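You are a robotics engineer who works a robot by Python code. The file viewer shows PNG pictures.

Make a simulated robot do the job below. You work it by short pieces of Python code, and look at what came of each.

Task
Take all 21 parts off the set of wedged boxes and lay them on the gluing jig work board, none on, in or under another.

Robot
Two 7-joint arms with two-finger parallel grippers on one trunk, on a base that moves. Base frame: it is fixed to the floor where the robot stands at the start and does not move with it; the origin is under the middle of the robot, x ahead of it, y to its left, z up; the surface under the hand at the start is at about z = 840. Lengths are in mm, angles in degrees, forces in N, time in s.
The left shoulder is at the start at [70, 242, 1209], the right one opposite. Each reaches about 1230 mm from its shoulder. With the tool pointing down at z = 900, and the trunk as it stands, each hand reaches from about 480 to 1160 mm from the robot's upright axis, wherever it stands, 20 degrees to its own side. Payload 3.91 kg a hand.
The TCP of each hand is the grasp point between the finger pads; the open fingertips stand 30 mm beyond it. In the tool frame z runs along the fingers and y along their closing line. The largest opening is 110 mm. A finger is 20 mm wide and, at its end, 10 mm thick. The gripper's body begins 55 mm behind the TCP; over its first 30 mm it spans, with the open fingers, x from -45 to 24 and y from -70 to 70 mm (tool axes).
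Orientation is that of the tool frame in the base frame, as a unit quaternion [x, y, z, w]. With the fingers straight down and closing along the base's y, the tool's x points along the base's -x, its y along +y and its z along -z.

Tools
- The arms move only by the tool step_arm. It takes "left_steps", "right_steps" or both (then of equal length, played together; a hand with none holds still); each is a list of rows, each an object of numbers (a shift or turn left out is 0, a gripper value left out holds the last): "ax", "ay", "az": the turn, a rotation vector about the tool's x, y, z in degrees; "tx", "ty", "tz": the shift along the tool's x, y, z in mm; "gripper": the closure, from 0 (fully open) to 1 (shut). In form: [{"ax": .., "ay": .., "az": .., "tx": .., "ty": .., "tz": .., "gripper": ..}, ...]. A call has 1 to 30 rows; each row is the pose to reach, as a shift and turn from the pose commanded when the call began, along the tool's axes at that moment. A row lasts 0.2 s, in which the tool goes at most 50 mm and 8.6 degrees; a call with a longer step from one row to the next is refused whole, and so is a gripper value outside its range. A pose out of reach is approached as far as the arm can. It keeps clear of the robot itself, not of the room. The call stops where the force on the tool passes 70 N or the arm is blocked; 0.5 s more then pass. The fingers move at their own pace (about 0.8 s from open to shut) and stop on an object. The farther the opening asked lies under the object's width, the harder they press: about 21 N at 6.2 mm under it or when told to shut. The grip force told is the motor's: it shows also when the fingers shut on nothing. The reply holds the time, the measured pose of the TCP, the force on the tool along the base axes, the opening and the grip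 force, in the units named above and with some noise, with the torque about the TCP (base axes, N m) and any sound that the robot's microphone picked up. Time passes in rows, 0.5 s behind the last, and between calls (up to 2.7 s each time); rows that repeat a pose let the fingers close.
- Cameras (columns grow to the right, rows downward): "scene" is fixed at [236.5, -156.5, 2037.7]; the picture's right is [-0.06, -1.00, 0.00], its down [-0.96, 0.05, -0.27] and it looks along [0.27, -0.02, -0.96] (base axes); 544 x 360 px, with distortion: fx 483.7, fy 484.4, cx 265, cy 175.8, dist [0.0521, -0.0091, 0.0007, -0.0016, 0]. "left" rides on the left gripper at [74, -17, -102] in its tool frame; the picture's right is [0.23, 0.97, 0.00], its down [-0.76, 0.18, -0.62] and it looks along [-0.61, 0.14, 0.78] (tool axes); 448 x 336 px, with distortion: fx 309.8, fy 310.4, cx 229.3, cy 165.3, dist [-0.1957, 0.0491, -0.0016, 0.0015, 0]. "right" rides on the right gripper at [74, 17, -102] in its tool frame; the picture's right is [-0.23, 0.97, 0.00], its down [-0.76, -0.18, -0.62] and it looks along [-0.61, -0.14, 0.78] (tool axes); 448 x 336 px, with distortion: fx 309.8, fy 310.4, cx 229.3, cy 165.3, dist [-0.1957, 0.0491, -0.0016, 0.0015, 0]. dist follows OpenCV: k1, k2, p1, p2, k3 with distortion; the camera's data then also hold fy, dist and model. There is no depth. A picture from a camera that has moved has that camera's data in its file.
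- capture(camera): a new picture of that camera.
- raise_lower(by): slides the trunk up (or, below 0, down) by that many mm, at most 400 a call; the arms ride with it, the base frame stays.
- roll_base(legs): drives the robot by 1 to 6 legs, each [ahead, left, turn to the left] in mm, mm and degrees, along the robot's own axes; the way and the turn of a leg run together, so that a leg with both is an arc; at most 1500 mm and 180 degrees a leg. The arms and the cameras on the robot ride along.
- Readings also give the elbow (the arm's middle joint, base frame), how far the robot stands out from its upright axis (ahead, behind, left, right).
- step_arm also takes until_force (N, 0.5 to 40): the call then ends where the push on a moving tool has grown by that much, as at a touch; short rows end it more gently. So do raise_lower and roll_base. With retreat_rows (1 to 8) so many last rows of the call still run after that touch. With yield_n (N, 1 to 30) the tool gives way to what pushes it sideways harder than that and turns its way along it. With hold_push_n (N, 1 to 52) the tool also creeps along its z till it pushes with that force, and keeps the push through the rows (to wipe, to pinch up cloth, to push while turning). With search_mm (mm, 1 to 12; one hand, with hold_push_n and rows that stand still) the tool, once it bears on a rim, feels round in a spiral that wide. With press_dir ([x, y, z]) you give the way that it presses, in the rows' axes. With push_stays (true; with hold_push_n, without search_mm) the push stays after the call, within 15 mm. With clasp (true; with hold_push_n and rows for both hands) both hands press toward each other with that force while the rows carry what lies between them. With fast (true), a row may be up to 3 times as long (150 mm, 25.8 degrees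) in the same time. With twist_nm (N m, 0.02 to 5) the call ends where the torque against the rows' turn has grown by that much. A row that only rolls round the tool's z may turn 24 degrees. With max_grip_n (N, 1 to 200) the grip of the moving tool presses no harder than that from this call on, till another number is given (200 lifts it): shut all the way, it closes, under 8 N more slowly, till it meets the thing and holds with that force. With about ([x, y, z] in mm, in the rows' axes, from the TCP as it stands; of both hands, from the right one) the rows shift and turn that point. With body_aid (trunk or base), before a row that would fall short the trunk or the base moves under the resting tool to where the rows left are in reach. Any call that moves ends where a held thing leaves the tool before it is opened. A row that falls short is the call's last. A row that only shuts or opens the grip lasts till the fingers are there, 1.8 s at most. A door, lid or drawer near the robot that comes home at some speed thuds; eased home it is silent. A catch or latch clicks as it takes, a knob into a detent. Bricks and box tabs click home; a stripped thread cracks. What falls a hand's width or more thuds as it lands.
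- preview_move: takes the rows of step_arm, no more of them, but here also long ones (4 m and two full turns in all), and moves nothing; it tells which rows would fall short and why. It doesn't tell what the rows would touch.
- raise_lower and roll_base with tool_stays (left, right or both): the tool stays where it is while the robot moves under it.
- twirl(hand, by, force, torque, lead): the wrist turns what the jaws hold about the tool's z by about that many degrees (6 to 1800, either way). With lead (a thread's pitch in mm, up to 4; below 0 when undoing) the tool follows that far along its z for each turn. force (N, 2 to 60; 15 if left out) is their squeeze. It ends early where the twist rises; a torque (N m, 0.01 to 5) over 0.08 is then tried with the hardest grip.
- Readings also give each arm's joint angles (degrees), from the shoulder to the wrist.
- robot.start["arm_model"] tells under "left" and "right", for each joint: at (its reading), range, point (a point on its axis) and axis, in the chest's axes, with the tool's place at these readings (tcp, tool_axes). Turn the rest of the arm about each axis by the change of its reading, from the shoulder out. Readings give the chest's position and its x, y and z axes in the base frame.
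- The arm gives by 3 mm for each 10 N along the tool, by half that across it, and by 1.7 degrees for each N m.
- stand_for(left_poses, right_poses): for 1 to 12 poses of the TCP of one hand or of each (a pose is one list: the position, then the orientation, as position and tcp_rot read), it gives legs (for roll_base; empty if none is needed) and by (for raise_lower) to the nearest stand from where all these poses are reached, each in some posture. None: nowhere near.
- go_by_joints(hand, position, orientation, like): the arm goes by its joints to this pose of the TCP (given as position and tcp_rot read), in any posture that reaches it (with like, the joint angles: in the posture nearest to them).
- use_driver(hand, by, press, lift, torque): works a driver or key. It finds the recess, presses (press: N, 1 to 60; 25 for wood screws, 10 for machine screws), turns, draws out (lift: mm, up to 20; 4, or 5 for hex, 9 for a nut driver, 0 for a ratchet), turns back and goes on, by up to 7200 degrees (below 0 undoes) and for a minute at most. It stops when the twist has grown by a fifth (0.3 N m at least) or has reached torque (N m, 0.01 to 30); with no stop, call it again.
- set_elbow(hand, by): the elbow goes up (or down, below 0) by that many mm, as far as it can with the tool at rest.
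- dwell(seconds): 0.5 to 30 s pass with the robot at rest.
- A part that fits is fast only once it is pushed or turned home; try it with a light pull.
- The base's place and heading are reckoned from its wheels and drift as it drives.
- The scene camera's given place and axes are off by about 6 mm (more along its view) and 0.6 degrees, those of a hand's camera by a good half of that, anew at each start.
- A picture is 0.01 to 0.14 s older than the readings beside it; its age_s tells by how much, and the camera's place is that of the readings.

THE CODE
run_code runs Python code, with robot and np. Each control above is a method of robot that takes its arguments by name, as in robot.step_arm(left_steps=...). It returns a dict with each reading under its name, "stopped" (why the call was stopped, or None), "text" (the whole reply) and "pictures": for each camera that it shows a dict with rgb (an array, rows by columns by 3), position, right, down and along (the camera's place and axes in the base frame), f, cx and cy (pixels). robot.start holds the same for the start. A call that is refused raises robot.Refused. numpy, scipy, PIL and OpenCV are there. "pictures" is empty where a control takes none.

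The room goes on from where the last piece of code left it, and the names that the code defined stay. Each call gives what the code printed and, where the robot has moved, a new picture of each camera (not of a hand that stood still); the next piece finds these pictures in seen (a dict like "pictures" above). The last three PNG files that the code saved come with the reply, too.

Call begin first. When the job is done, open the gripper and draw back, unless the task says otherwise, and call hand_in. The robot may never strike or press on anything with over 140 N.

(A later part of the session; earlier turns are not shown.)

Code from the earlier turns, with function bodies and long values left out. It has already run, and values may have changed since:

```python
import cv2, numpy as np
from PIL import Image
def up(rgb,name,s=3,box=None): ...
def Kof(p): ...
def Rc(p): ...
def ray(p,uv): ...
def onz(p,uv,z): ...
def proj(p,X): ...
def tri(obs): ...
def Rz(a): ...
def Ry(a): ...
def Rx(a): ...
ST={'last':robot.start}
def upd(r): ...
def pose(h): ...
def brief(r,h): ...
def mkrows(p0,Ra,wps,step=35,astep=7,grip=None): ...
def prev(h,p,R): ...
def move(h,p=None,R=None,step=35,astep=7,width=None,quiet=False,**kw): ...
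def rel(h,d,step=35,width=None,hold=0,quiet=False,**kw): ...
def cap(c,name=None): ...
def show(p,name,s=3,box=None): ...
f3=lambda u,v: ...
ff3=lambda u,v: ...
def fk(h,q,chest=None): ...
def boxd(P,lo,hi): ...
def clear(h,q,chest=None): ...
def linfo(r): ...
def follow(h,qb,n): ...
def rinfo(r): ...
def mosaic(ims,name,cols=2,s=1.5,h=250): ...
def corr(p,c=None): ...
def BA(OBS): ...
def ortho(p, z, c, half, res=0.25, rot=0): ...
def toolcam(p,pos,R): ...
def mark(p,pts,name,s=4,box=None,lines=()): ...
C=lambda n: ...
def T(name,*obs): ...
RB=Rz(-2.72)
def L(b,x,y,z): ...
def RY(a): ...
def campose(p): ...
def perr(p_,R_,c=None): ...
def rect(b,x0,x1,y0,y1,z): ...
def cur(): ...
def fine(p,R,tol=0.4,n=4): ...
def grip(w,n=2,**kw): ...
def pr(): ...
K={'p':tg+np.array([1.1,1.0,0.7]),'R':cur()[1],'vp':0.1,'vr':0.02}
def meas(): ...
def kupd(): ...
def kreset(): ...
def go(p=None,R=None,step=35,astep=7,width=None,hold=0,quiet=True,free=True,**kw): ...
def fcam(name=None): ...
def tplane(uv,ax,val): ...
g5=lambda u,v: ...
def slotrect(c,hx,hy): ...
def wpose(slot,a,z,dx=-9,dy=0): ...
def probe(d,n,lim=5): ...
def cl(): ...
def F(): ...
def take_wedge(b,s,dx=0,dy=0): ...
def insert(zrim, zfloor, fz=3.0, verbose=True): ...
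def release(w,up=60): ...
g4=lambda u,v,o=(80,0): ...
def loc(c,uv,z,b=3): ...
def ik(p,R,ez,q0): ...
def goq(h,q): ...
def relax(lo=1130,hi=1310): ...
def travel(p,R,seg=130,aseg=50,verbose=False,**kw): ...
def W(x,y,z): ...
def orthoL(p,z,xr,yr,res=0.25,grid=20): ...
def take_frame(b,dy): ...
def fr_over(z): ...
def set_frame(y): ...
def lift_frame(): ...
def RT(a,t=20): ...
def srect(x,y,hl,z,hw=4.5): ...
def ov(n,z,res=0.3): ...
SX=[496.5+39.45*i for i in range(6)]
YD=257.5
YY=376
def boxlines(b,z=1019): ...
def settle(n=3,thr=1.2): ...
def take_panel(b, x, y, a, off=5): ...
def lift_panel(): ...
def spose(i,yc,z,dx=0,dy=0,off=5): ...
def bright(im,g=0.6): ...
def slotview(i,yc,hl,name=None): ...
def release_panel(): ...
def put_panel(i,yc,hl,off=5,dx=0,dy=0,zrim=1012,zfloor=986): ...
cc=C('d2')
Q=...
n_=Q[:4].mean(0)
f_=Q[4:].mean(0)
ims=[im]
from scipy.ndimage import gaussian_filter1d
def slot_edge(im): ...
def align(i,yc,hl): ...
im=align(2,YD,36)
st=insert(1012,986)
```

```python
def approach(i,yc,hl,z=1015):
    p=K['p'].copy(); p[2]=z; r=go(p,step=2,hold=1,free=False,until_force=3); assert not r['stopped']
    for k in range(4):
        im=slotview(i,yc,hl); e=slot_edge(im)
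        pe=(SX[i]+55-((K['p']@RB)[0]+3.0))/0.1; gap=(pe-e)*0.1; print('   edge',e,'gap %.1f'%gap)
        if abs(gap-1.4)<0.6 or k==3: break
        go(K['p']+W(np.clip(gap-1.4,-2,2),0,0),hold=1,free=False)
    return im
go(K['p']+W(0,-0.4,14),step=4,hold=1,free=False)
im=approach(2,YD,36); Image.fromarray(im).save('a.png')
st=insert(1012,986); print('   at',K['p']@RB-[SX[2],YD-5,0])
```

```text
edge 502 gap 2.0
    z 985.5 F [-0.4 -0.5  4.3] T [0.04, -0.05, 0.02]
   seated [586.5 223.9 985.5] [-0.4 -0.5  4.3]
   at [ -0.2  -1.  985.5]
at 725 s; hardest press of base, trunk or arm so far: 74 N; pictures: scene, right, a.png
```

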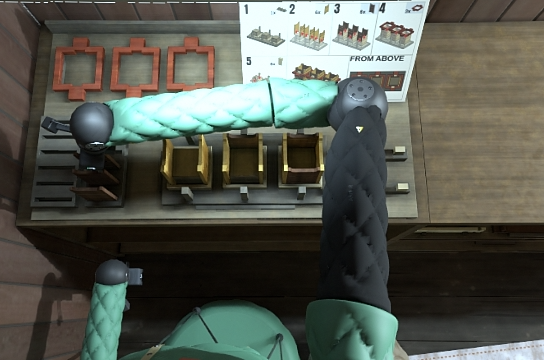

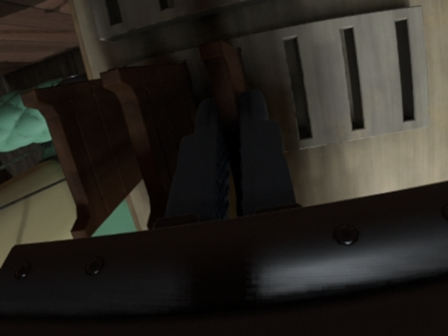

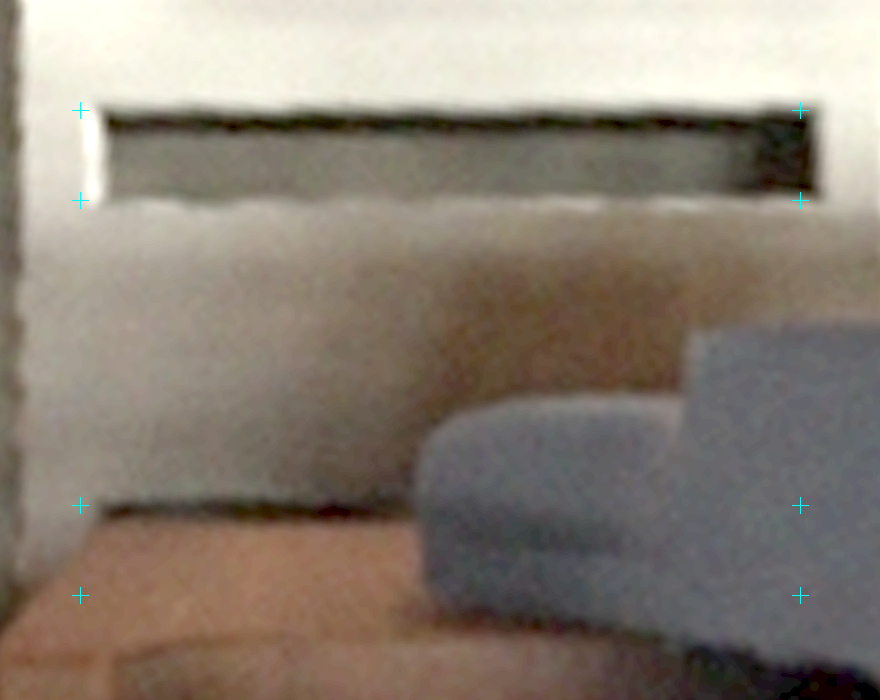

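```python
def put_panel(i,yc,hl,off=5,dx=0,dy=0,zrim=1012,zfloor=986):
    travel(spose(i,yc,1168,dx,dy,off),RT(-90),step=18)
    go(spose(i,yc,1080,dx,dy,off),step=15); relax()
    for z,s in ((1050,8),(1035,5),(zrim+10,4)):
        r=go(spose(i,yc,z,dx,dy,off),step=s,until_force=4); assert not r['stopped']
    for t in range(4):
        im=approach(i,yc,hl,zrim+3.5)
        st=insert(zrim,zfloor); print('   at',K['p']@RB-[SX[i],yc-off,0])
        if st!='rim' or K['p'][2]<zrim-6: break
        f=F(); tx=ST['last']['right_ft_torque'][0]; ry=(tx-(K['p'][2]-885)/1000*f[1])/f[2]*1000-off
        print('   contact at y %.0f'%ry)
        go(K['p']+[0,0,4],hold=1,free=False); go(K['p']+W(0,-0.8*np.sign(ry),7),hold=1,free=False)
    cl(); return st,im
release_panel()
travel(L(2,f_[0],f_[1]-5,1095),RT(-90)); go(L(2,f_[0],f_[1]-5,1070),step=10)
take_panel(2,f_[0],f_[1],-90); lift_panel()
st,im=put_panel(3,YD,36,dx=0,dy=-0.8); Image.fromarray(im).save('a.png')
if st=='seated':
    release_panel()
    travel(L(3,-40,-6,1095),RT(-90)); go(L(3,-40,-6,1075),step=10); go(L(3,-40,-6,1055),step=10); cl()
    mark(fcam('d3'),[],'b.png',4,(100,0,448,230),boxlines(3));
```

```text
right p [586.  223.4 986.5] F [0.6, 0.8, 0.5] T [0.02, -0.01, -0.01] w 24.3 g 0.1 elb [586.2, -344.1, 1175.6] stop None
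right p [ 605.4 -121.7 1009. ] F [2.7, -0.2, -0.5] T [-0.03, -0.15, -0.03] w 7.3 g 21.1 elb [414.9, -652.6, 1211.7] stop None
   settled F [1.1 0.3 0.7] T [-0.04, -0.1, -0.02]
right p [ 606.1 -122.1 1018.2] F [-0.6, 0.3, -1.3] T [0.01, 0.0, 0.01] w 7.3 g 21.1 elb [415.4, -651.3, 1213.8] stop None
right p [ 605.9 -123.4 1168. ] F [-0.5, 0.2, -0.6] T [-0.01, -0.01, 0.01] w 7.3 g 20.8 elb [426.1, -651.5, 1280.0] stop None
   q [ 85.7  52.5 -78.7 127.  -83.1  78.3 -13.1] elb [426.1, -651.5, 1280.0] chest 1298.3 shelf 63 wall 494 sheet 85
   edge 496 gap 2.5
   edge 493 gap 1.7
    z 986.0 F [0.9 0.4 1.6] T [0.01, -0.05, 0.0]
    z 984.5 F [-0.4 -1.5  4.1] T [-0.05, -0.03, -0.04]
   seated [627.1 222.1 984.5] [-0.4 -1.5  4.1]
   at [  1.   -0.9 984.5]
   q [  78.3   14.4  -91.8  105.3 -104.    68.6    4.3] elb [592.7, -342.1, 1190.3] chest 1298.7 shelf 201 wall 149 sheet 112
right p [628.4 222.6 986.5] F [-0.4, -0.1, 0.2] T [0.01, -0.02, 0.01] w 24.3 g 0.0 elb [594.1, -345.9, 1189.3] stop None
   q [ 77.6  72.6 -85.  136.8 -89.3  69.7 -25.2] elb [260.5, -747.2, 1259.5] chest 1297.6 shelf 193 wall 630 sheet 147
at 789 s; hardest press of base, trunk or arm so far: 74 N; pictures: scene, right, a.png, b.png
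```

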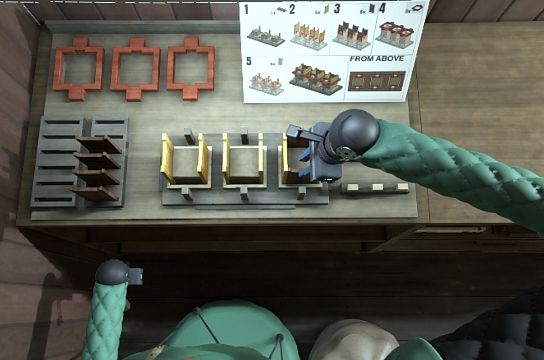

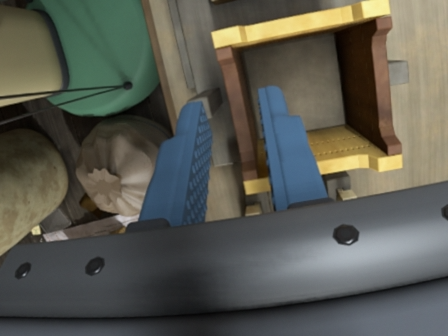

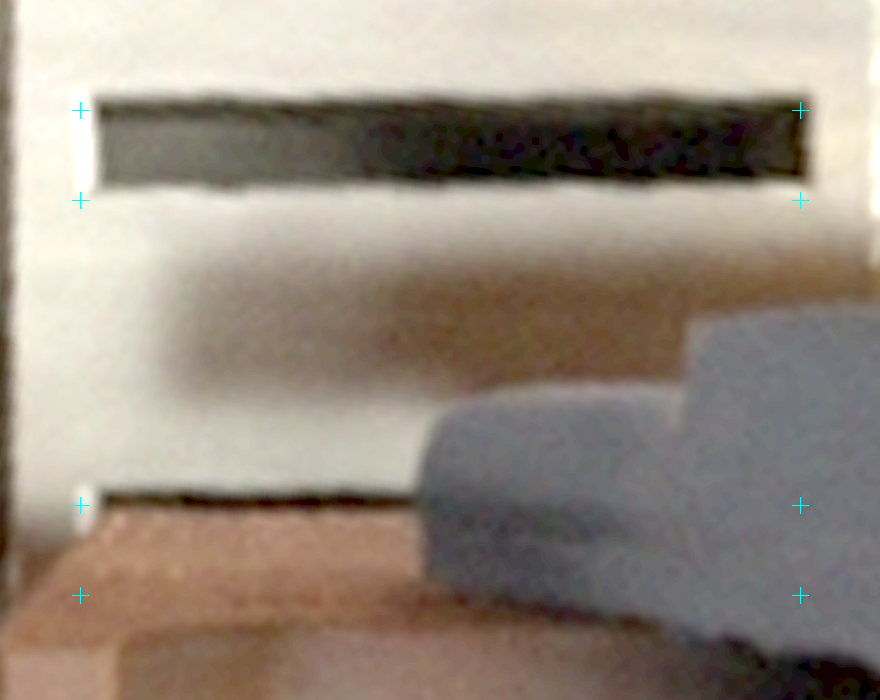

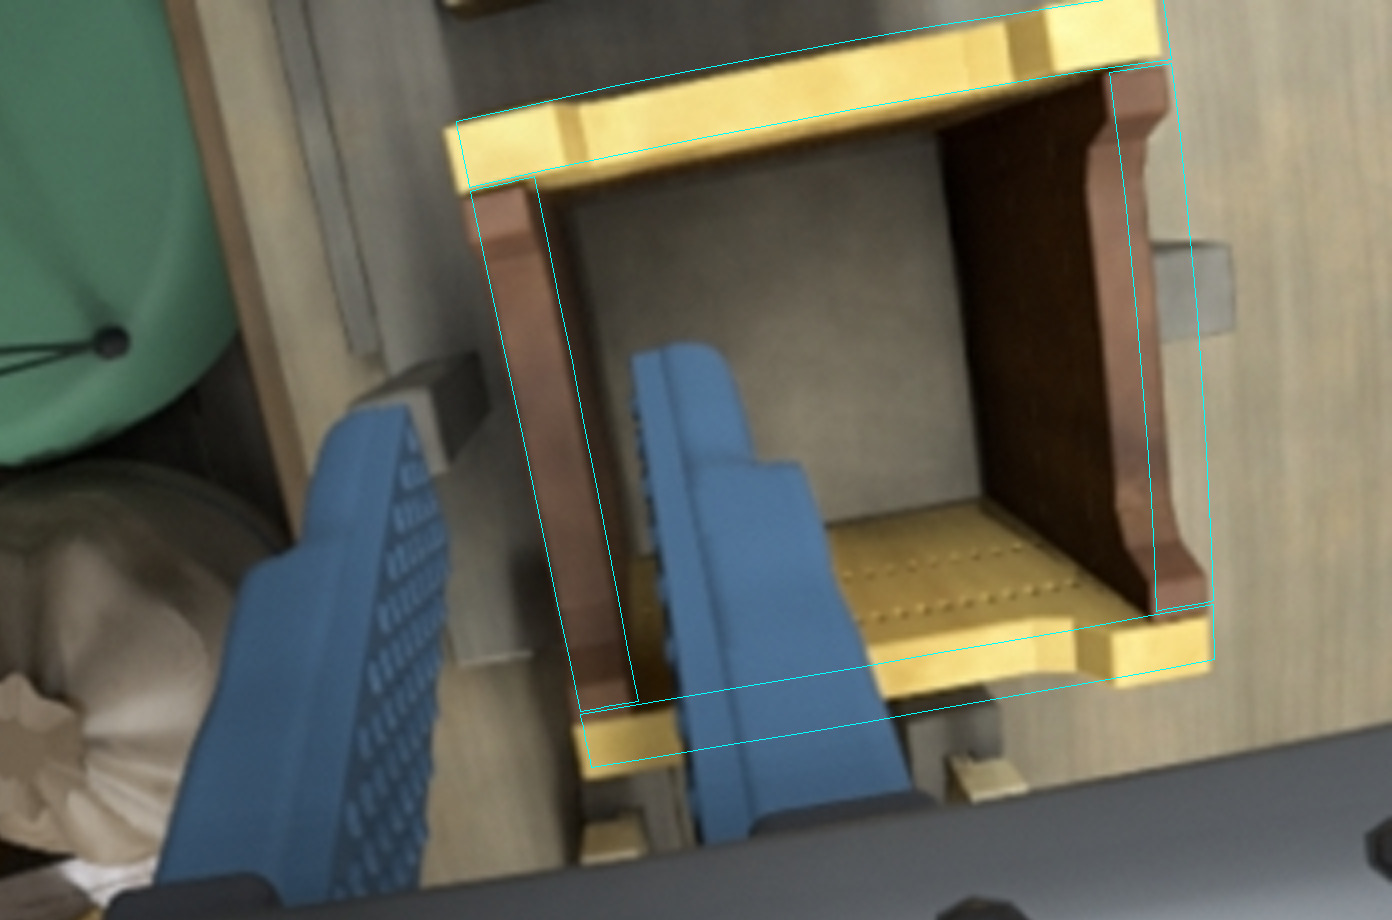

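```python
cc=C('d3')
Q=np.array([loc(cc,g4(*u,o=(100,0)),1019,3) for u in [(464,198),(524,186),(630,708),(574,718),(1106,72),(1164,66),(1208,612),(1152,619)]]); print(Q)
n_=Q[:4].mean(0); f_=Q[4:].mean(0); print(n_,f_)
take_panel(3,n_[0],n_[1],-90); lift_panel()
st,im=put_panel(4,YD,36,dx=0.5,dy=-0.8); ims=[im]
if st=='seated':
    release_panel()
    travel(L(3,f_[0],f_[1]-5,1095),RT(-90)); go(L(3,f_[0],f_[1]-5,1070),step=10)
    take_panel(3,f_[0]+0.4,f_[1],-90); lift_panel()
    st,im=put_panel(5,YD,36,dx=0.5,dy=-0.8); ims.append(im)
Image.fromarray(np.hstack(ims)).save('a.png')
if st=='seated':
    release_panel()
```

```text
[[ -44.5   33.8 1019. ]
 [ -37.    33.6 1019. ]
 [ -36.7  -35.3 1019. ]
 [ -44.4  -35.4 1019. ]
 [  35.1   34.5 1019. ]
 [  42.5   34.2 1019. ]
 [  42.8  -36.  1019. ]
 [  34.8  -35.6 1019. ]]
[ -40.6   -0.8 1019. ] [  38.8   -0.7 1019. ]
right p [ 520.3 -254.2 1009.2] F [-0.2, 0.8, 0.2] T [0.02, 0.0, 0.0] w 7.2 g 21.3 elb [265.3, -749.3, 1246.2] stop None
   settled F [-0.1  0.  -0.3] T [0.03, -0.07, 0.0]
right p [ 520.3 -253.8 1019. ] F [-0.4, -0.3, -0.7] T [-0.02, 0.09, 0.03] w 7.2 g 21.1 elb [264.0, -747.4, 1247.2] stop None
right p [ 521.3 -254.7 1166.8] F [-1.0, 0.2, -0.9] T [-0.01, 0.0, 0.02] w 7.2 g 21.1 elb [266.1, -748.6, 1284.1] stop None
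   q [ 84.1  72.3 -76.4 137.1 -78.2  78.4 -22.7] elb [266.1, -748.6, 1284.1] chest 1298.2 shelf 97 wall 631 sheet 162
   edge 496 gap 1.9
    z 984.5 F [-0.9  0.8  3.9] T [0.0, 0.02, -0.03]
   seated [666.4 220.4 984.5] [-0.9  0.8  3.9]
   at [  0.8  -0.7 984.5]
   q [  80.1   14.1  -93.   100.6 -100.7   66.6   -0.4] elb [594.3, -342.7, 1204.9] chest 1300.2 shelf 185 wall 147 sheet 97
right p [667.3 220.  985. ] F [-0.8, -0.1, -0.3] T [0.04, 0.02, 0.0] w 24.5 g 0.0 elb [594.3, -342.7, 1204.9] stop None
right p [ 598.5 -257.  1009.4] F [-0.1, -0.9, 2.1] T [0.02, 0.05, -0.02] w 7.5 g 21.2 elb [305.9, -729.4, 1251.4] stop None
   settled F [0.2 0.2 2. ] T [0.0, 0.03, 0.0]
right p [ 600.4 -258.3 1019.5] F [0.7, 0.1, -0.5] T [0.0, 0.02, 0.02] w 7.5 g 21.3 elb [303.8, -727.3, 1252.1] stop None
right p [ 597.8 -256.6 1167.1] F [-0.8, 0.2, -0.6] T [0.02, 0.01, -0.01] w 7.5 g 21.0 elb [309.6, -729.2, 1292.8] stop None
   q [ 87.2  67.6 -80.4 127.5 -77.8  78.2 -28. ] elb [309.6, -729.2, 1292.8] chest 1298.3 shelf 63 wall 629 sheet 85
   edge 493 gap 2.6
   edge 489 gap 1.8
    z 986.0 F [1.6 0.1 1. ] T [0.03, -0.17, -0.01]
    z 984.5 F [ 1.1 -1.6  4. ] T [0.1, -0.04, 0.04]
    z 983.0 F [ 0.1 -0.2  8.6] T [0.07, -0.04, -0.03]
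   seated [706.7 218.1 983. ] [ 0.1 -0.2  8.6]
   at [  1.9  -1.1 983. ]
   q [ 81.3  13.7 -93.6  95.7 -97.3  65.2  -5. ] elb [596.1, -335.8, 1215.7] chest 1299.4 shelf 175 wall 150 sheet 82
right p [708.3 219.4 985.3] F [-0.9, -0.4, 0.0] T [0.01, -0.01, 0.0] w 24.3 g 0.0 elb [598.1, -334.2, 1217.3] stop None
at 888 s; hardest press of base, trunk or arm so far: 74 N; pictures: scene, right, a.png
```

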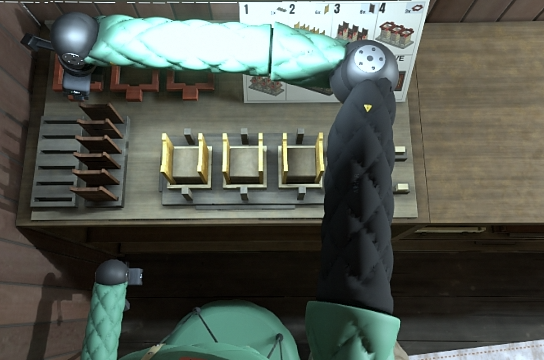

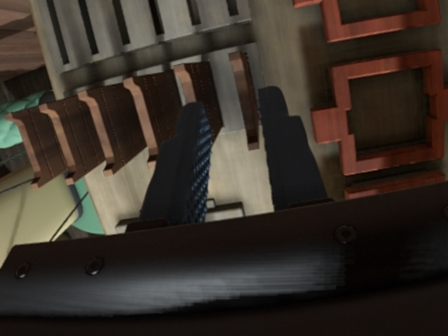

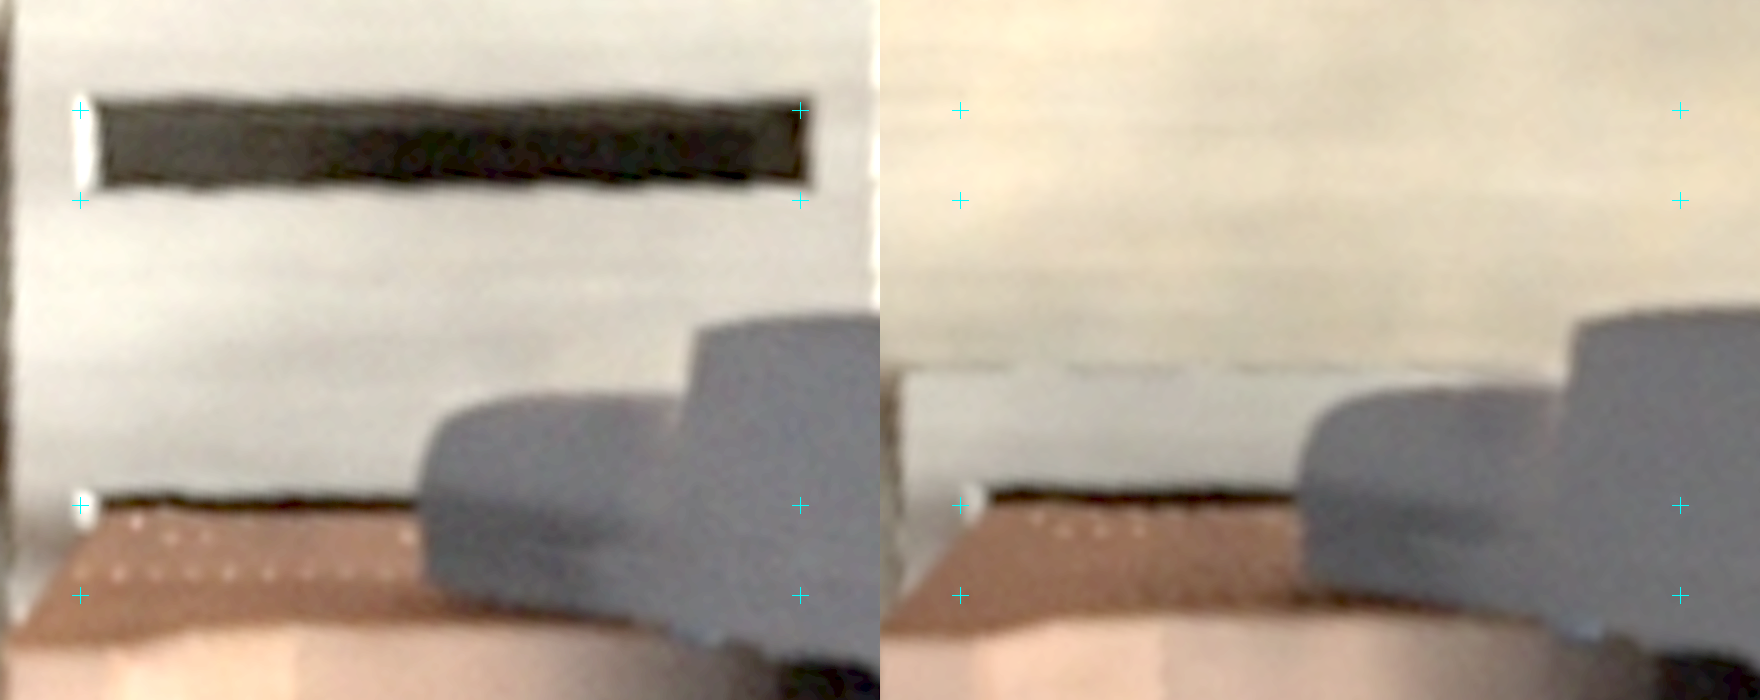

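```python
travel(L(1,30,60,1100),RT(-60)); travel(L(1,8.8,37.6,1095),RT(0),width=26); cl()
go(L(1,8.8,37.6,1075),step=10); go(L(1,8.8,37.6,1055),step=10); cl()
def ylines(b,cx,cy): return rect(b,cx-43.7,cx+43.7,cy+35.9,cy+43.6,1019)+rect(b,cx-43.7,cx+43.7,cy-43.6,cy-35.9,1019)
mark(fcam('y1'),[],'b.png',4,(0,0,348,230),ylines(1,-1.2,-2.1));
```

```text
q [ 85.1  25.2 -87.1 111.7 -74.   92.6 -90.3] elb [575.6, -441.9, 1257.2] chest 1300.0 shelf 134 wall 300 sheet 145
   q [ 82.7  25.2 -88.7 111.3 -77.   91.1 -91. ] elb [571.3, -441.1, 1239.1] chest 1300.0 shelf 158 wall 300 sheet 123
at 895 s; hardest press of base, trunk or arm so far: 74 N; pictures: scene, right, b.png
```

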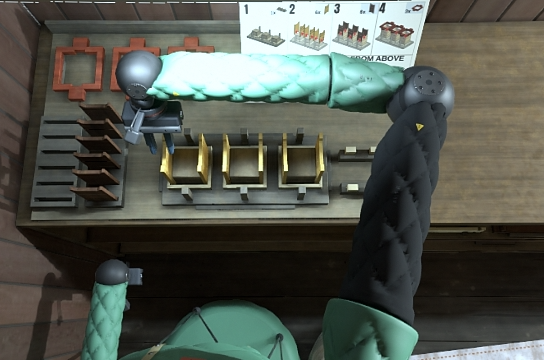

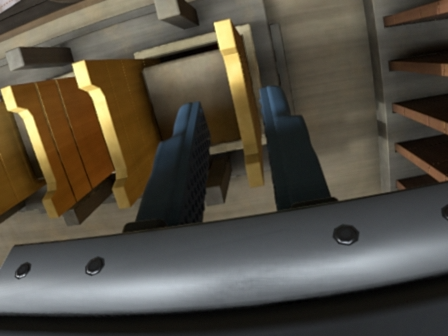

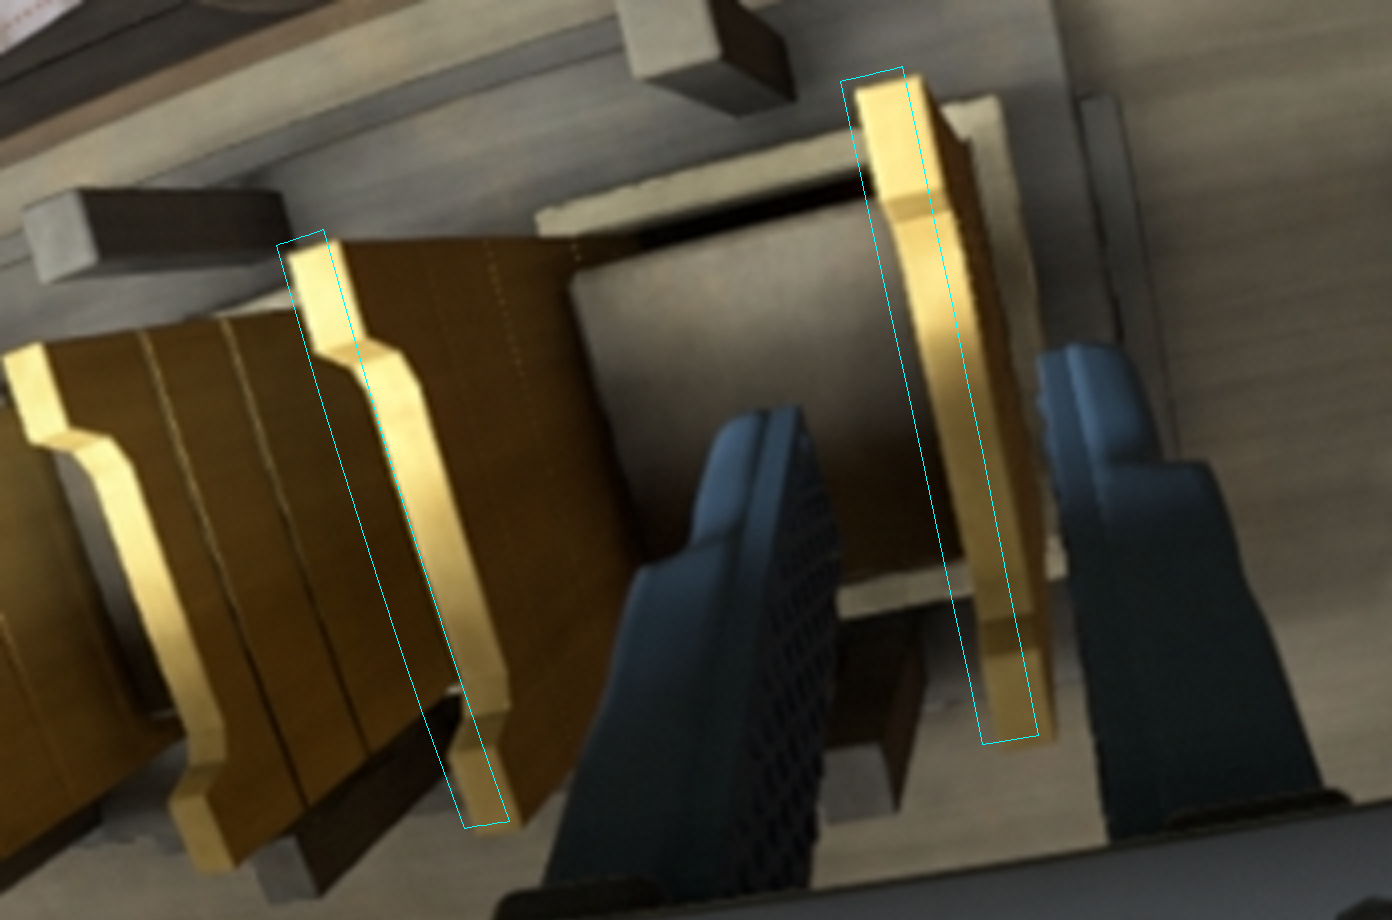

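```python
cc=C('y1')
Q=np.array([loc(cc,g4(*u,o=(0,0)),1019,1) for u in [(854,90),(919,74),(1052,741),(995,750),(286,255),(337,239),(519,828),(474,836)]]); print(Q)
l_=Q[:4].mean(0); r_=Q[4:].mean(0); print(l_,r_)
take_panel(1,l_[0],l_[1],0,off=10); 
im1=mark(fcam(),[],None,3,(130,0,430,230))
lift_panel()
travel(W(560,190,1168),RT(-90),step=18,astep=5,verbose=True)
travel(spose(0,YY,1168,0,0,10),RT(-90),step=18,verbose=True)
go(spose(0,YY,1080,0,0,10),step=15); relax()
for z,s in ((1050,8),(1035,5),(1022,4)):
    r=go(spose(0,YY,z,0,0,10),step=s,until_force=4); assert not r['stopped']
cl(); slotview(0,YY,44.2,'a.png'); Image.fromarray(np.hstack([im1,mark(fcam(),[],None,3,(130,0,430,230))])).save('b.png')
```

```text
[[ -43.5   35.2 1019. ]
 [ -43.6   43.3 1019. ]
 [  43.7   43.2 1019. ]
 [  43.6   35.3 1019. ]
 [ -43.2  -44.6 1019. ]
 [ -43.1  -36.3 1019. ]
 [  43.9  -36.7 1019. ]
 [  44.1  -44.5 1019. ]]
[   0.1   39.3 1019. ] [   0.4  -40.5 1019. ]
right p [ 585.2   59.6 1008.3] F [0.4, 0.4, -0.4] T [0.09, 0.02, -0.02] w 7.6 g 21.1 elb [569.3, -437.6, 1212.6] stop None
   settled F [-1.  -0.4 -0.3] T [0.01, -0.02, -0.01]
right p [ 586.2   58.  1018. ] F [-0.9, 0.3, -0.9] T [0.04, -0.01, 0.01] w 7.6 g 21.2 elb [570.2, -439.3, 1218.8] stop None
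right p [ 586.6   59.6 1168.3] F [0.6, 0.4, -0.6] T [0.06, -0.01, 0.0] w 7.6 g 20.9 elb [575.4, -435.2, 1293.3] stop None
   q [ 88.8  24.9 -83.  111.4 -69.   96.2 -88.4] elb [575.4, -435.2, 1293.3] chest 1298.7 shelf 61 wall 299 sheet 178
   q [ 89.6  24.6 -83.8 114.7 -75.   80.6 -42.5] elb [574.8, -435.9, 1302.2] chest 1298.7 shelf 62 wall 274 sheet 182
   q [ 86.1  19.8 -79.6 118.2 -93.3  80.2  10.8] elb [589.9, -391.9, 1269.5] chest 1294.4 shelf 80 wall 209 sheet 151
   q [ 86.8   9.9 -80.8 113.6 -95.5  80.1  16.1] elb [608.3, -299.5, 1272.5] chest 1294.7 shelf 98 wall 123 sheet 143
   q [ 87.3   0.3 -81.9 107.3 -97.4  79.5  19.5] elb [609.9, -210.2, 1274.5] chest 1296.0 shelf 111 wall 35 sheet 149
   q [  79.     1.   -91.4  106.4 -107.8   72.5   18.9] elb [603.1, -218.7, 1199.6] chest 1300.9 shelf 194 wall 35 sheet 112
at 927 s; hardest press of base, trunk or arm so far: 74 N; pictures: scene, right, a.png, b.png
```

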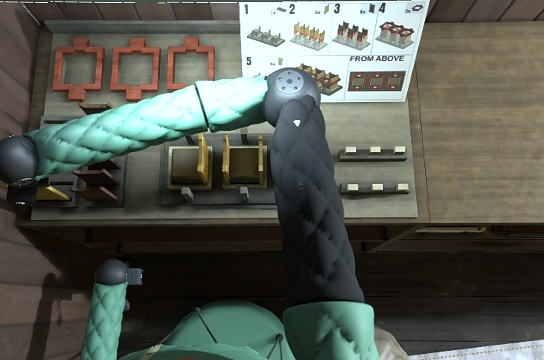

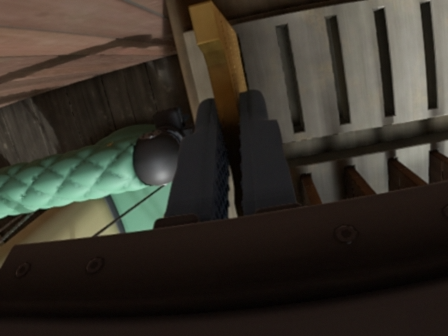

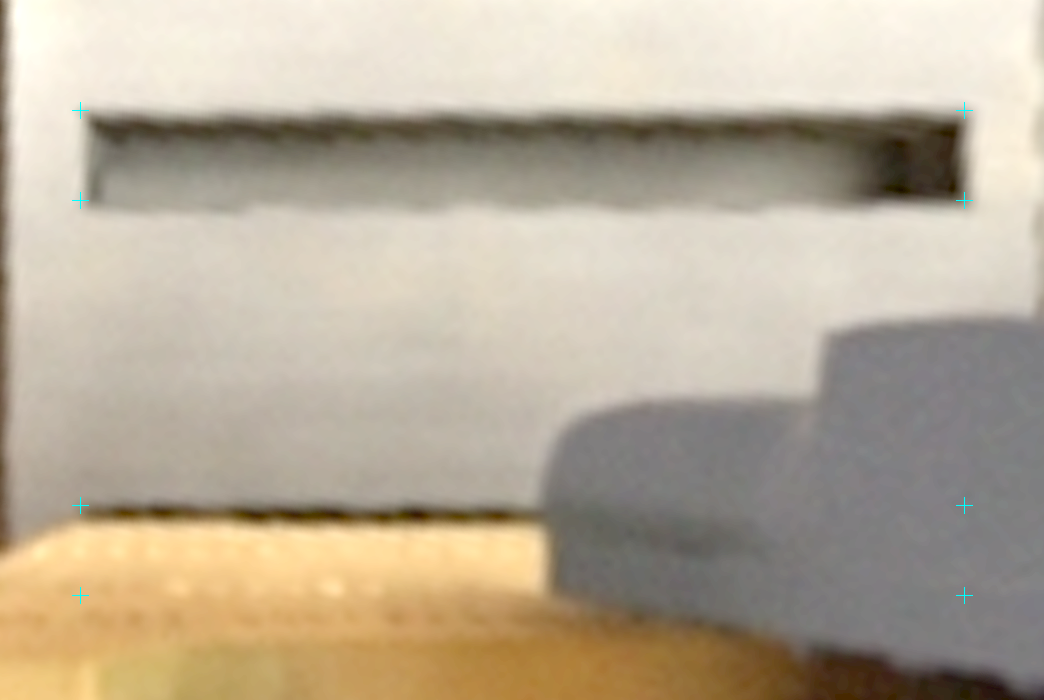

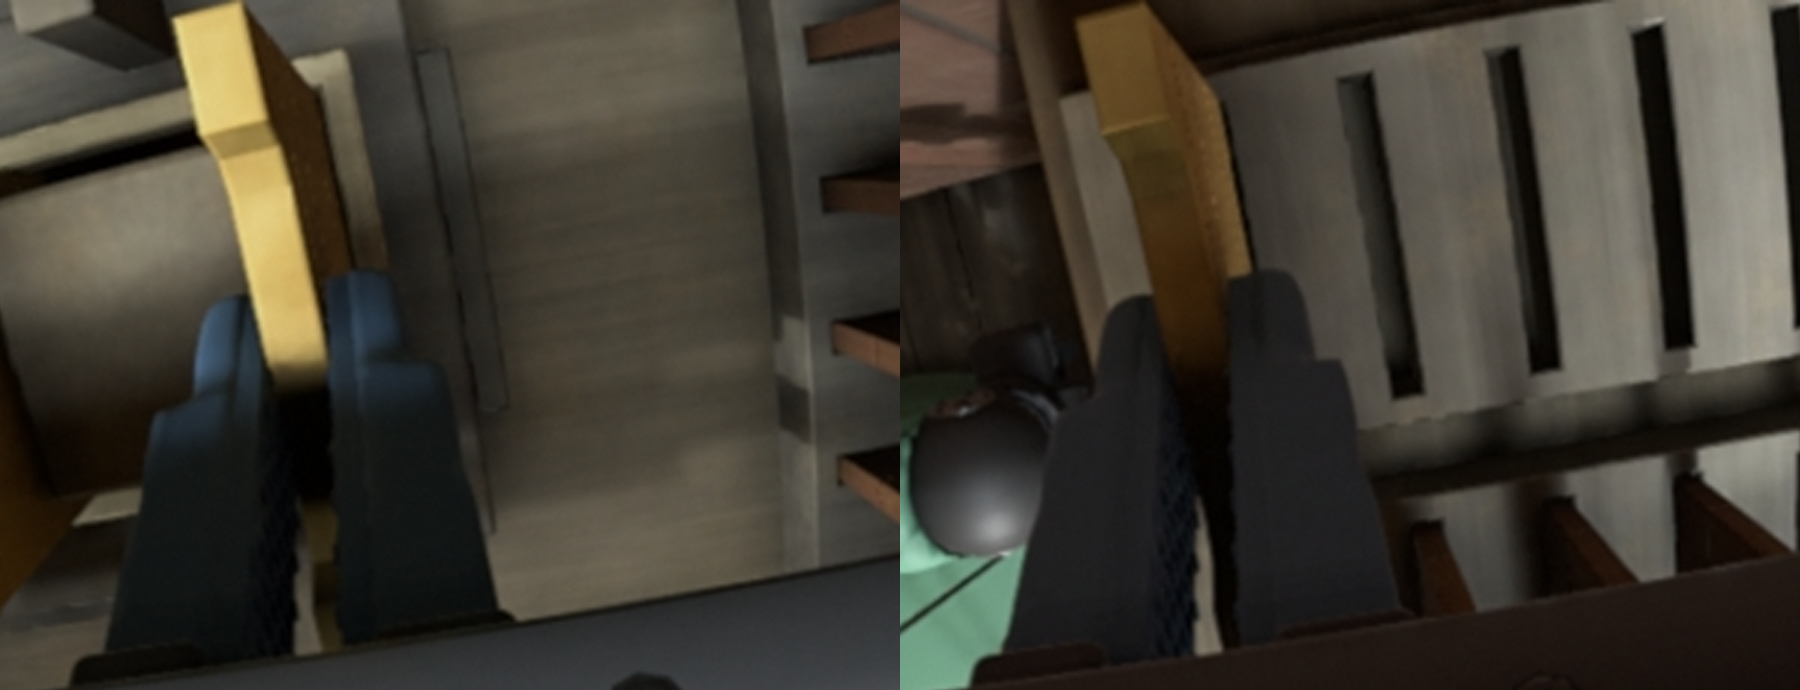

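```python
def seat(i,yc,hl,off,zrim=1012,zfloor=986):
    for t in range(4):
        im=approach(i,yc,hl,zrim+3.5)
        st=insert(zrim,zfloor); print('   at',K['p']@RB-[SX[i],yc-off,0])
        if st!='rim' or K['p'][2]<zrim-6: break
        f=F(); tx=ST['last']['right_ft_torque'][0]; ry=(tx-(K['p'][2]-885)/1000*f[1])/f[2]*1000-off
        print('   contact at y %.0f'%ry)
        go(K['p']+[0,0,4],hold=1,free=False); go(K['p']+W(0,-0.8*np.sign(ry),7),hold=1,free=False)
    cl(); return st,im
go(K['p']+W(0,-1.1,0),hold=1,free=False)
st,im=seat(0,YY,44.2,10); Image.fromarray(im).save('a.png')
if st=='seated':
    release_panel()
    travel(W(560,200,1100),RT(-90)); travel(L(1,r_[0]+10,r_[1],1100),RT(0)); go(L(1,r_[0]+10,r_[1],1075),step=10); go(L(1,r_[0]+10,r_[1],1055),step=10); cl()
    mark(fcam('y2'),[],'b.png',4,(0,0,348,230),ylines(1,0.3,-0.7)+ylines(2,0,0));
```

```text
edge 505 gap 1.6
    z 1008.0 F [ 1.5 -1.  -0.5] T [-0.02, -0.02, 0.0]
    z 986.0 F [0.3 1.  2.1] T [-0.04, -0.05, 0.02]
    z 984.5 F [-0.2  0.9  5.9] T [-0.05, 0.03, 0.0]
   seated [513.5 340.9 984.5] [-0.2  0.9  5.9]
   at [  0.2  -1.1 984.5]
   q [  76.9    1.2  -93.5  105.7 -110.3   70.8   18.6] elb [599.0, -219.2, 1175.1] chest 1301.0 shelf 213 wall 37 sheet 110
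right p [514.  341.3 984.5] F [-0.4, 0.0, -0.4] T [-0.02, 0.01, 0.02] w 24.3 g 0.0 elb [595.1, -218.0, 1176.4] stop None
   q [ 79.2  33.4 -84.5 115.9 -78.5  95.2 -93.8] elb [530.5, -513.4, 1211.4] chest 1296.7 shelf 174 wall 377 sheet 115
at 953 s; hardest press of base, trunk or arm so far: 74 N; pictures: scene, right, a.png, b.png
```

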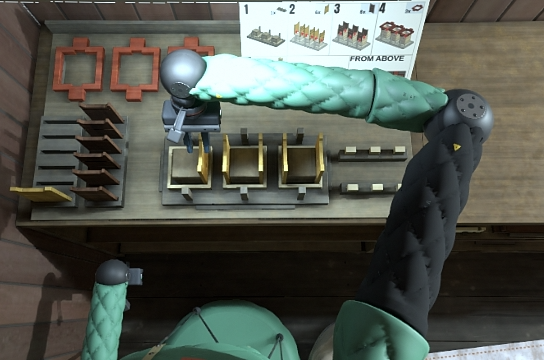

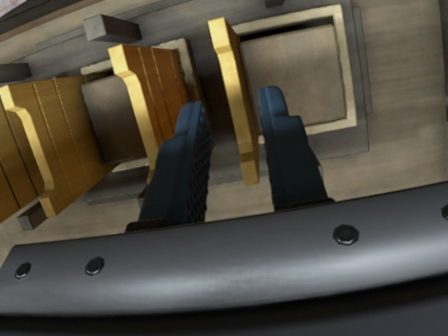

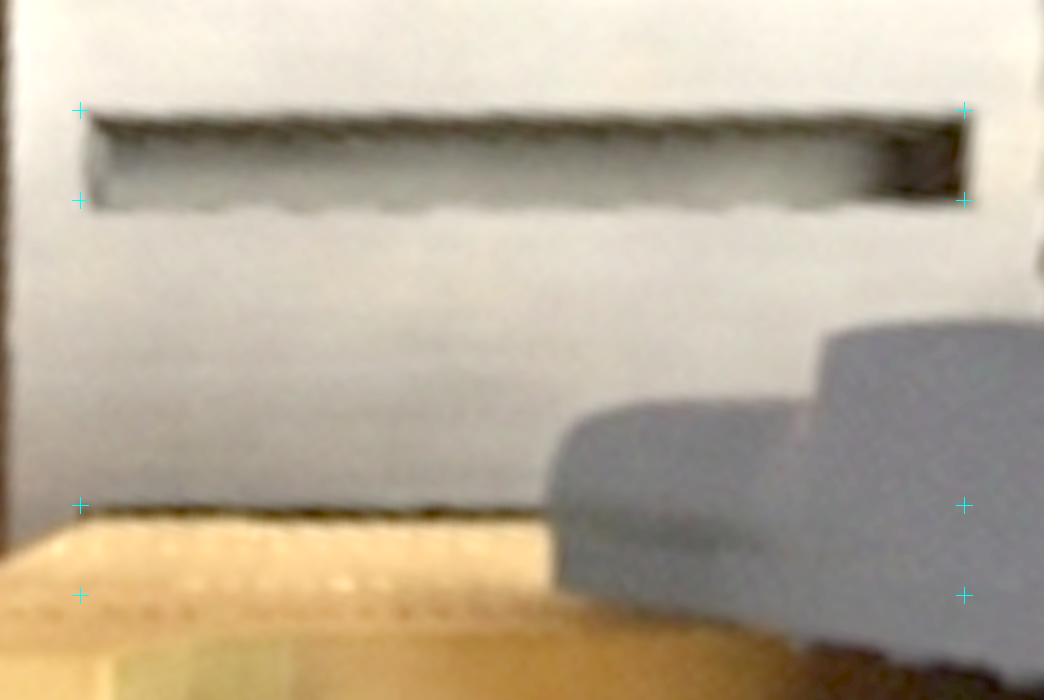

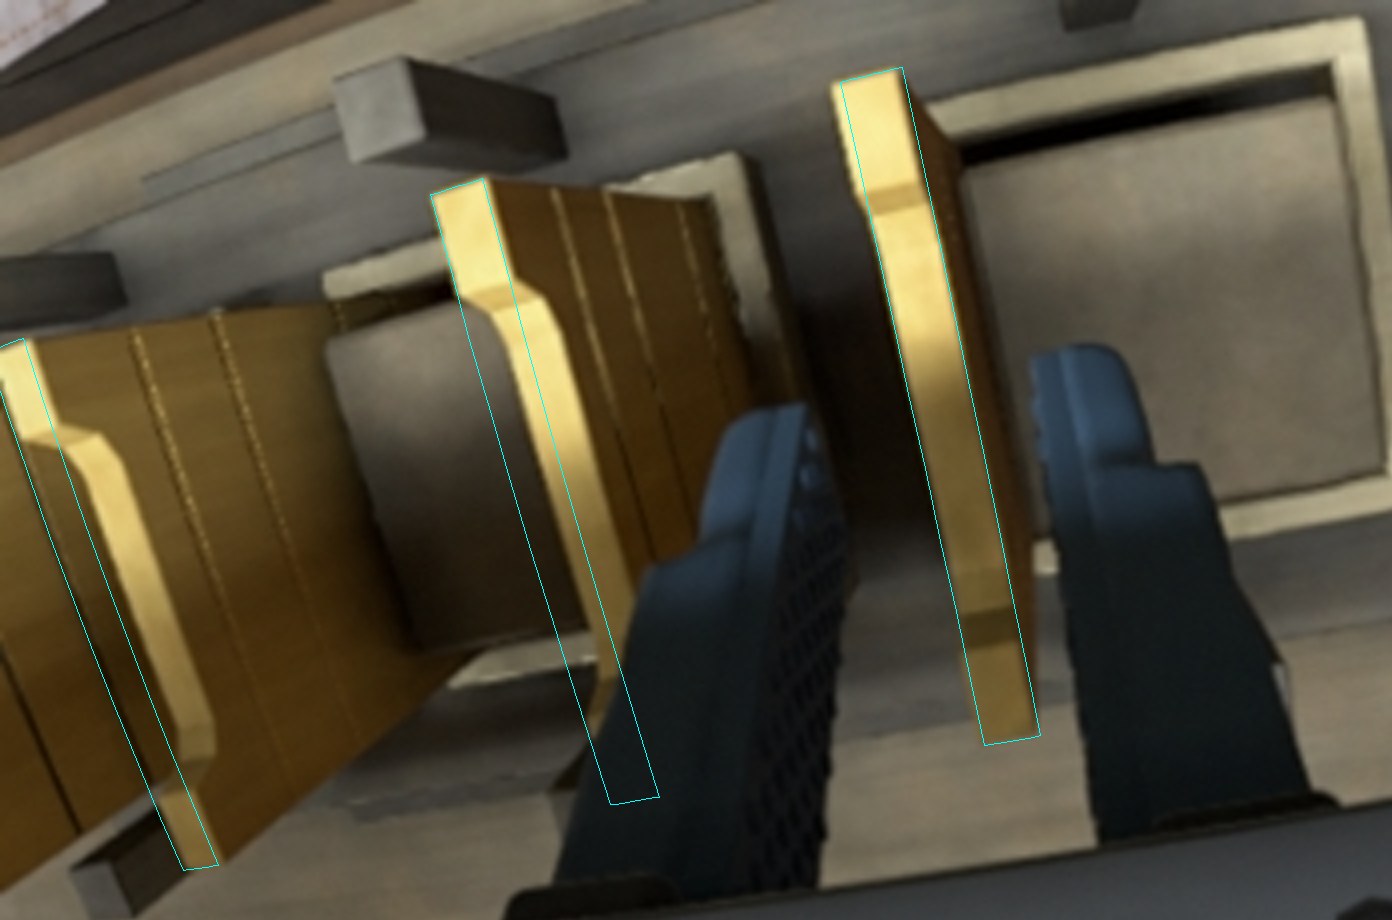

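```python
def yellow(b,x,y,i,dx=0,dy=-1.1,hover=True):
    if hover:
        travel(W(SX[i-1]+30,220,1100),RT(-90)); travel(L(b,x+10,y,1100),RT(0)); go(L(b,x+10,y,1075),step=10); go(L(b,x+10,y,1055),step=10)
    take_panel(b,x,y,0,off=10); lift_panel()
    travel(W(570,170,1168),RT(-90),step=18,astep=5)
    travel(spose(i,YY,1168,dx,dy,10),RT(-90),step=18)
    go(spose(i,YY,1080,dx,dy,10),step=15); relax()
    for z,s in ((1050,8),(1035,5),(1022,4)):
        r=go(spose(i,YY,z,dx,dy,10),step=s,until_force=4); assert not r['stopped']
    st,im=seat(i,YY,44.2,10)
    if st=='seated': release_panel()
    return st,im
st,im=yellow(1,0.3,-40.8,1,hover=False); ims=[im]
if st=='seated':
    st,im=yellow(2,0.1,39.7,2,dx=0.3); ims.append(im)
Image.fromarray(np.hstack(ims)).save('a.png')
if st=='seated':
    travel(W(600,220,1100),RT(-90)); travel(L(2,10,-39.7,1100),RT(0)); go(L(2,10,-39.7,1075),step=10); go(L(2,10,-39.7,1055),step=10); cl()
    mark(fcam('y4'),[],'b.png',4,(0,0,348,230),ylines(2,0,0)+ylines(3,0,0));
```

```text
right p [ 584.   -19.8 1010. ] F [-0.2, -1.0, 0.4] T [-0.03, 0.0, -0.01] w 7.4 g 21.3 elb [527.7, -512.9, 1191.7] stop None
   settled F [-0.2 -0.8  0.2] T [-0.05, 0.03, -0.03]
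right p [ 583.   -20.8 1019.4] F [0.1, -0.1, 0.3] T [0.06, 0.0, 0.05] w 7.4 g 20.6 elb [529.5, -514.4, 1195.4] stop None
right p [ 582.3  -21.  1168.4] F [0.2, 0.5, -1.0] T [0.0, -0.04, 0.03] w 7.4 g 20.5 elb [542.1, -508.4, 1269.2] stop None
   q [ 85.3  33.  -79.  116.3 -69.9 100.  -91.4] elb [542.1, -508.4, 1269.2] chest 1300.7 shelf 61 wall 379 sheet 155
   edge 499 gap 2.0
    z 1011.0 F [-0.5  2.3 -0.4] T [0.23, -0.03, 0.02]
    z 1009.5 F [0.3 2.  0. ] T [0.16, 0.04, 0.05]
    z 986.0 F [0.4 1.7 3.7] T [-0.01, -0.01, 0.02]
    z 984.5 F [-0.3 -0.2  7.4] T [-0.1, 0.0, 0.0]
   seated [552.8 339.8 984.5] [-0.3 -0.2  7.4]
   at [  0.1  -0.3 984.5]
   q [  75.2    1.8  -90.   102.1 -109.5   73.5   13.3] elb [591.6, -225.9, 1160.7] chest 1295.1 shelf 231 wall 34 sheet 108
right p [552.8 339.9 987.5] F [0.3, 0.4, -0.2] T [0.0, 0.0, 0.02] w 24.3 g 0.1 elb [593.4, -227.8, 1155.3] stop None
right p [ 579.6  -76.3 1010.8] F [0.6, 0.4, -0.7] T [0.02, 0.01, -0.03] w 7.5 g 20.9 elb [495.8, -554.6, 1170.5] stop None
   settled F [ 1.   0.5 -0.7] T [0.02, -0.02, -0.03]
right p [ 580.   -73.6 1019.3] F [-0.4, 0.4, 0.1] T [0.01, 0.0, 0.0] w 7.5 g 20.9 elb [499.4, -558.6, 1180.8] stop None
right p [ 580.   -74.3 1168.8] F [-0.2, 0.1, 0.0] T [-0.02, -0.02, 0.03] w 7.5 g 21.6 elb [514.0, -553.1, 1265.8] stop None
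   q [ 85.2  38.7 -77.9 118.8 -69.  101.9 -93.9] elb [514.0, -553.1, 1265.8] chest 1295.4 shelf 59 wall 432 sheet 150
   edge 501 gap 1.7
    z 1009.5 F [-0.4  1.9 -0.4] T [0.16, -0.03, -0.02]
    z 987.5 F [0.6 0.7 1.9] T [0.05, -0.06, -0.05]
    z 986.0 F [0.5 2.  7.5] T [-0.06, -0.05, -0.09]
   seated [592.2 337.8 986. ] [0.5 2.  7.5]
   at [  0.1  -0.5 986. ]
   q [  83.     2.1  -96.2   98.4 -101.8   65.1   10.6] elb [608.3, -228.6, 1224.3] chest 1292.1 shelf 169 wall 36 sheet 119
right p [593.3 337.7 989.3] F [0.0, 0.5, 0.4] T [-0.01, -0.01, -0.02] w 24.5 g 0.0 elb [607.7, -225.5, 1223.5] stop None
   q [  83.4   48.3  -88.7  121.6  -76.5   93.7 -103.4] elb [452.8, -621.6, 1248.5] chest 1291.9 shelf 169 wall 512 sheet 96
at 1065 s; hardest press of base, trunk or arm so far: 74 N; pictures: scene, right, b.png
```

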